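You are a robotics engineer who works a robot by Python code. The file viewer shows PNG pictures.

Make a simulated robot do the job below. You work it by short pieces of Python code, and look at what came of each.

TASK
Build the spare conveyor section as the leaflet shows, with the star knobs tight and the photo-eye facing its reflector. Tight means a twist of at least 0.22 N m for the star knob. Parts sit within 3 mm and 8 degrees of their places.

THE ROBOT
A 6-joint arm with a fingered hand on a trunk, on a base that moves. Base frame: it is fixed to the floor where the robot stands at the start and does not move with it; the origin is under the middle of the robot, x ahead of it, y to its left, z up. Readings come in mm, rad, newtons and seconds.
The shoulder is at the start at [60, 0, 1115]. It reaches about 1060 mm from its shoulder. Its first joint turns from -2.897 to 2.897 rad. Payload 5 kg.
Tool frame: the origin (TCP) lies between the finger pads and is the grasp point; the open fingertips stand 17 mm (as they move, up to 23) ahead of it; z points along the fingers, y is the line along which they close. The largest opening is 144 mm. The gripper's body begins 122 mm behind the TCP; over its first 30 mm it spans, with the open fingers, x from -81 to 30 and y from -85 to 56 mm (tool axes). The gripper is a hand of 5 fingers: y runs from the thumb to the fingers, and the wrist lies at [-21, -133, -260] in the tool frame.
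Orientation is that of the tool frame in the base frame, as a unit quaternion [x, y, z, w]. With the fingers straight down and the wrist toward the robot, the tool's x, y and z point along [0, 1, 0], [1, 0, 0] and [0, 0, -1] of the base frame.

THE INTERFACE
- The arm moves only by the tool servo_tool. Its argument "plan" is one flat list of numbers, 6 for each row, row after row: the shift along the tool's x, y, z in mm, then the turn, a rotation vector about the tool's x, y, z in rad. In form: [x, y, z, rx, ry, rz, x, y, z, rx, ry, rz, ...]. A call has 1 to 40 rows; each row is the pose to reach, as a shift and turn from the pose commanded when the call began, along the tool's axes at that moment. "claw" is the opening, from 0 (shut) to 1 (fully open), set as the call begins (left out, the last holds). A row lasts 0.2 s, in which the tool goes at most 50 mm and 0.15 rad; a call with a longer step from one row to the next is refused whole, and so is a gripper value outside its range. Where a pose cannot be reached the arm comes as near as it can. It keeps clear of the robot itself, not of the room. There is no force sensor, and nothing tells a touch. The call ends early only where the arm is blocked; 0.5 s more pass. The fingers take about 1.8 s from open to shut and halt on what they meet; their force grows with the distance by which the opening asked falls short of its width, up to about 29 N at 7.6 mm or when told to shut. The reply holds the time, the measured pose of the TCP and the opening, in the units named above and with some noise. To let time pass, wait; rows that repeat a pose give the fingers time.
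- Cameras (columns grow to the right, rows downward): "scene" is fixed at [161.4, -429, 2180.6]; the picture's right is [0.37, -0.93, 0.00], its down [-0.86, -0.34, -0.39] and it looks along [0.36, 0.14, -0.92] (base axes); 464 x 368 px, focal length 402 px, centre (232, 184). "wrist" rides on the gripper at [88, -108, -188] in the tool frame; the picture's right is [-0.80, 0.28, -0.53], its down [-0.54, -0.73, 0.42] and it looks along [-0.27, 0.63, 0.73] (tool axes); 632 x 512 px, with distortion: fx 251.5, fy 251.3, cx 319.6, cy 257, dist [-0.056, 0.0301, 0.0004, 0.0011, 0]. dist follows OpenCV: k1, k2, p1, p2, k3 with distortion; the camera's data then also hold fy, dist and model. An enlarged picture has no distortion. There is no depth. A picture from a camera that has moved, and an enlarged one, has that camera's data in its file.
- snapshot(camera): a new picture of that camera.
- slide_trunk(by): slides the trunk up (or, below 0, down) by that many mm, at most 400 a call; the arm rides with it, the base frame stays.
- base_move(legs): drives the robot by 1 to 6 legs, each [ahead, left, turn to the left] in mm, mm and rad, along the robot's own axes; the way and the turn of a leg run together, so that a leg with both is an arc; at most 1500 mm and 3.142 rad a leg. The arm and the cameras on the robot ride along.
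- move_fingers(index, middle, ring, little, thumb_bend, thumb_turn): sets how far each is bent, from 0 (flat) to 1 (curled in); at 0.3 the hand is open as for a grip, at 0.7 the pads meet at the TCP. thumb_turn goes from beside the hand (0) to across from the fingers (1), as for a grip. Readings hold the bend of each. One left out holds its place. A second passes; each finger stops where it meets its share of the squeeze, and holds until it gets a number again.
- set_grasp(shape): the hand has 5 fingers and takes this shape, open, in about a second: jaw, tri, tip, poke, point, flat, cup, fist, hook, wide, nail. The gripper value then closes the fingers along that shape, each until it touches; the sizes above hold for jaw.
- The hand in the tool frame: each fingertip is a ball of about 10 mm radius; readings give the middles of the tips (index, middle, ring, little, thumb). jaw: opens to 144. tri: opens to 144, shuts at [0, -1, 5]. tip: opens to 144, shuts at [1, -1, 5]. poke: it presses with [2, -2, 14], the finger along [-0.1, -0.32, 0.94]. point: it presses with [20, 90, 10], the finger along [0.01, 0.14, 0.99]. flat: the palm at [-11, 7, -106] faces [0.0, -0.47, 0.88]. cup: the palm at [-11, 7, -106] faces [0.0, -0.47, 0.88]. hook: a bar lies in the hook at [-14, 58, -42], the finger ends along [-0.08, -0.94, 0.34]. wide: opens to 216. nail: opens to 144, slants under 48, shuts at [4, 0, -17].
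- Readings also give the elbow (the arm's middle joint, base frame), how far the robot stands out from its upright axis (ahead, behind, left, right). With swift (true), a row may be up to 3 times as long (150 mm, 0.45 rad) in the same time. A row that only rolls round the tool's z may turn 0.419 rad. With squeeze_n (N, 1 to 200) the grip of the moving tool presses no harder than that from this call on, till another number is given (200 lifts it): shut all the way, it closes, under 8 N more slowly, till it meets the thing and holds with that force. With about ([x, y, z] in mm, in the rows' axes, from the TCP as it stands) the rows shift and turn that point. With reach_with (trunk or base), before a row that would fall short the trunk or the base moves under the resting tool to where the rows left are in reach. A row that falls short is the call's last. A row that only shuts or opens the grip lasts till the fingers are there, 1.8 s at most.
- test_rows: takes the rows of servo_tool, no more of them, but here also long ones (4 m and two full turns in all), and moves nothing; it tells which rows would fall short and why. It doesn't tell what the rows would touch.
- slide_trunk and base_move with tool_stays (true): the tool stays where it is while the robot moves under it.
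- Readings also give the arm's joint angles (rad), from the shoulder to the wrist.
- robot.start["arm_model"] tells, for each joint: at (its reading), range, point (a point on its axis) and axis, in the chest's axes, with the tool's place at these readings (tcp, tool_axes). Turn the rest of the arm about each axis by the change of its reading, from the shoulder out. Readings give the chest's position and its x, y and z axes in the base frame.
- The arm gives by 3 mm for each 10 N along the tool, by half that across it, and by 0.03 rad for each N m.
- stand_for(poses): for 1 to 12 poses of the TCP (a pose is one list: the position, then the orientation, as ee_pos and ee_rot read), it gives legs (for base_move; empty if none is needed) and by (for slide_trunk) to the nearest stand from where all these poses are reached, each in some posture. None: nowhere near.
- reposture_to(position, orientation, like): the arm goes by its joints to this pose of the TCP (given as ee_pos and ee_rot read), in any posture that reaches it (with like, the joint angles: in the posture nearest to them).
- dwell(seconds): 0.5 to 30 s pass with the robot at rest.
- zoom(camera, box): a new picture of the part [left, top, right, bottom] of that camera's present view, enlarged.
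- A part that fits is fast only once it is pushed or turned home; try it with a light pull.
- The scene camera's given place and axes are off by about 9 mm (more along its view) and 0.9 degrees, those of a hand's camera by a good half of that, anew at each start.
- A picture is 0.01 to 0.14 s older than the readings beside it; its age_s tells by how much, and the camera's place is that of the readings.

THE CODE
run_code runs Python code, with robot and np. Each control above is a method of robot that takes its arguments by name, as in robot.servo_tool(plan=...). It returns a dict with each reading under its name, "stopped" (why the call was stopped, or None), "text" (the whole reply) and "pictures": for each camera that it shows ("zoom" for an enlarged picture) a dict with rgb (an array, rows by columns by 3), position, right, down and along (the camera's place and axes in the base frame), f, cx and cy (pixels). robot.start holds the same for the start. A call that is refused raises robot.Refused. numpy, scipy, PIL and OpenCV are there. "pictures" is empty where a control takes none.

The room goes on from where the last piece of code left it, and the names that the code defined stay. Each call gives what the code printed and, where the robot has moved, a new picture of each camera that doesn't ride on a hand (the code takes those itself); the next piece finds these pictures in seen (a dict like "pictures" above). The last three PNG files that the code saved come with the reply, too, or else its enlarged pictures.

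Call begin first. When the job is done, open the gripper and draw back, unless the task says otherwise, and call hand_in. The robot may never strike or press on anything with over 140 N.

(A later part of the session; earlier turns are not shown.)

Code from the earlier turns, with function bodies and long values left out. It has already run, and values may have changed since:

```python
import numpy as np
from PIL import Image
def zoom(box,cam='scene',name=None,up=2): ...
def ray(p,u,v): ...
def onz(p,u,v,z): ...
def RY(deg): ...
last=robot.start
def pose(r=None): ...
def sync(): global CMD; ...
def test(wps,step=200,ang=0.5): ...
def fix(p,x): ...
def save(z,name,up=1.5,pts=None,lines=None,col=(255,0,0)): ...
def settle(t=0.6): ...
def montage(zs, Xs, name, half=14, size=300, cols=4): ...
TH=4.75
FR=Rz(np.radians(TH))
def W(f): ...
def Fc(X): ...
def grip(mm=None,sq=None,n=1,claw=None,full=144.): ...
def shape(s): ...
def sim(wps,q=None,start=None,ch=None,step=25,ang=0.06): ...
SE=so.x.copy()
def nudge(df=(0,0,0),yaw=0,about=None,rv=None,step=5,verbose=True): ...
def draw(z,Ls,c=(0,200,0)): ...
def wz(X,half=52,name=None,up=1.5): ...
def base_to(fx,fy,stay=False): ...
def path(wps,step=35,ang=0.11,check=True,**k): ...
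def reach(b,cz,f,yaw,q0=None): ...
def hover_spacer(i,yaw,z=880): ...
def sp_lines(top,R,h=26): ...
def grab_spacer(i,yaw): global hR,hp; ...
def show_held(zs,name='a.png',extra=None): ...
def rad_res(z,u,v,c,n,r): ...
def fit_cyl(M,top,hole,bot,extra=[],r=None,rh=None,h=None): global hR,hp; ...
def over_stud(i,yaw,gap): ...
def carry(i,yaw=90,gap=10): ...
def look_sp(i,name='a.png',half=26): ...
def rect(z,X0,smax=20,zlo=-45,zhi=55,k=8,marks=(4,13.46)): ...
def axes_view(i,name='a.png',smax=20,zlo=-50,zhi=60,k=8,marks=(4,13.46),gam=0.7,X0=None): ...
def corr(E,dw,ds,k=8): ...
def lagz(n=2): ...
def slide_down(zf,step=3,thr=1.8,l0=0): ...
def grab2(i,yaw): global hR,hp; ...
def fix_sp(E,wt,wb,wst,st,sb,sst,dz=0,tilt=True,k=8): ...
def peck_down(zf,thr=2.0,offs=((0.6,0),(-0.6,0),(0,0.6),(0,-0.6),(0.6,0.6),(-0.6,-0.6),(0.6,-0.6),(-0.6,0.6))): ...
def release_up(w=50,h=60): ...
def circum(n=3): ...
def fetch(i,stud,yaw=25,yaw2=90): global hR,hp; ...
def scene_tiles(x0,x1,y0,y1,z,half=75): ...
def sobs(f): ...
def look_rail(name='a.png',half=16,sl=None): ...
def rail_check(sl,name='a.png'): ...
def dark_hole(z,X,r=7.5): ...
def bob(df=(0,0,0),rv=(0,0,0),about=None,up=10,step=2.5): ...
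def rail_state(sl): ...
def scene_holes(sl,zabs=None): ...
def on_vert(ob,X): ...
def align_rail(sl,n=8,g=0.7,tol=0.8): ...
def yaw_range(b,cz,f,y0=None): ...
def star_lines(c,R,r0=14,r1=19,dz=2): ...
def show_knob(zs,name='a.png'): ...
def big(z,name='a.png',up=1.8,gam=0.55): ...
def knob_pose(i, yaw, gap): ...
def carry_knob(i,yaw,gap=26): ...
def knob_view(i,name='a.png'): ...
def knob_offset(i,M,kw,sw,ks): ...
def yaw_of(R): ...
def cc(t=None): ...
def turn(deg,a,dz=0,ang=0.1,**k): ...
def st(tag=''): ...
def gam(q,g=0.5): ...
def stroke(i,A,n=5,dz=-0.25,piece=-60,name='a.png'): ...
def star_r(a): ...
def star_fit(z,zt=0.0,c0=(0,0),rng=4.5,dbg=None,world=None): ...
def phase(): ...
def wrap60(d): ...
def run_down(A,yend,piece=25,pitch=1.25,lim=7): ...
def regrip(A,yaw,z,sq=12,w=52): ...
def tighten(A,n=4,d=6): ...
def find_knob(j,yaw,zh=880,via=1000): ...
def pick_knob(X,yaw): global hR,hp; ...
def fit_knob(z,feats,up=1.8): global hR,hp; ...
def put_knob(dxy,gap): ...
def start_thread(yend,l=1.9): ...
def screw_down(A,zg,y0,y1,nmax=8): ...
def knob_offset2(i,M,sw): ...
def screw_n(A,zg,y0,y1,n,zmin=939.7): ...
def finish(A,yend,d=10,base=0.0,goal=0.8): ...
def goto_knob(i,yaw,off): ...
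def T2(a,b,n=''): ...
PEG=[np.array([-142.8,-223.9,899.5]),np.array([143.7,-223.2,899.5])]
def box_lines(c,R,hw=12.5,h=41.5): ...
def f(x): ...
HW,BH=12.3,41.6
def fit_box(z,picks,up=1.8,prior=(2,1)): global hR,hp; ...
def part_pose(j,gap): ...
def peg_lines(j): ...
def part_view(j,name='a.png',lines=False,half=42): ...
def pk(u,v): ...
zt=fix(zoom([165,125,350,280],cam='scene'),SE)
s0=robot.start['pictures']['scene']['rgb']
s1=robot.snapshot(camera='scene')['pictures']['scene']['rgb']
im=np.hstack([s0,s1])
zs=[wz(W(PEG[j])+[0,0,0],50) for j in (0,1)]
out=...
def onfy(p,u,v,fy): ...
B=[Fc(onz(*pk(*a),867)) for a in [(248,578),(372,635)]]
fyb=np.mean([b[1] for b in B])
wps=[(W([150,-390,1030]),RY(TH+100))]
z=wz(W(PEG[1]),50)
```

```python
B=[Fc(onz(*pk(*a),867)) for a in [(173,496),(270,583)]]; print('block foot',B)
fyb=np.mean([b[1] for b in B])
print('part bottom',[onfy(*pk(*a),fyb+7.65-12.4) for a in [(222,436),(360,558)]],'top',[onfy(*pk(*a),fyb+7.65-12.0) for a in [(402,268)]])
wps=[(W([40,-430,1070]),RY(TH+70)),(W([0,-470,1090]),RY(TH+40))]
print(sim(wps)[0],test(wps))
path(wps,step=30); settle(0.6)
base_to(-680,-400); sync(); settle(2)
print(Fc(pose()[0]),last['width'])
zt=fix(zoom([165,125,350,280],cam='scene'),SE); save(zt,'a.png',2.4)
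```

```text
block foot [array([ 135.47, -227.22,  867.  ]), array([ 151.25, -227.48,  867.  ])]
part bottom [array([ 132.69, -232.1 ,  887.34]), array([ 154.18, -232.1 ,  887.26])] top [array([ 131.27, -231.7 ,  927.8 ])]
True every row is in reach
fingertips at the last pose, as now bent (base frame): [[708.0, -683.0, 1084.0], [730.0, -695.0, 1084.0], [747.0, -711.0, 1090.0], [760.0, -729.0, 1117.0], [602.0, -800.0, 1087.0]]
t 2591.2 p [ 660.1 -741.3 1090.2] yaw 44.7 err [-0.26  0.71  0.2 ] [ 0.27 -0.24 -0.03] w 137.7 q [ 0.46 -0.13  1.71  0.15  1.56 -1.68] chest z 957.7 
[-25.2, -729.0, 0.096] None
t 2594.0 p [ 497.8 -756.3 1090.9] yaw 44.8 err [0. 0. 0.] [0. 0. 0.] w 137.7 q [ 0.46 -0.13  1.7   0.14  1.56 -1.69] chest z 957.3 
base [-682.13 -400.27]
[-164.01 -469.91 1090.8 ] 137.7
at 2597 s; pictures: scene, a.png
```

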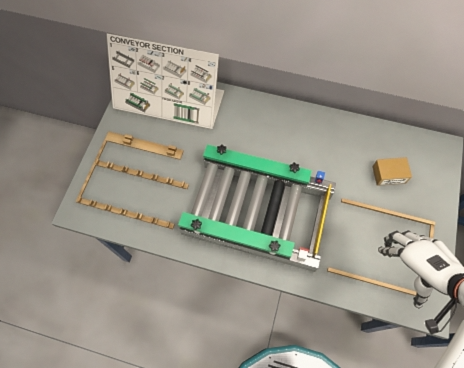

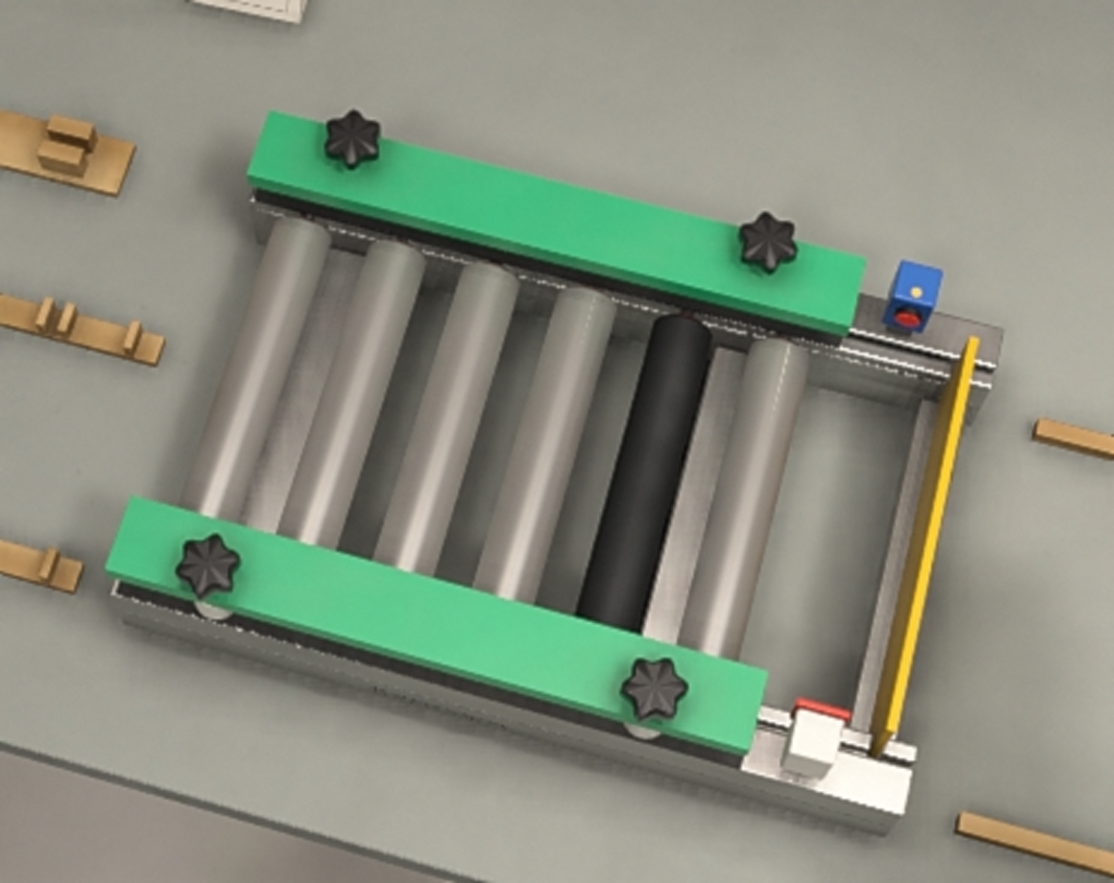

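Request:
hand_in()

```text
Handed in.
```

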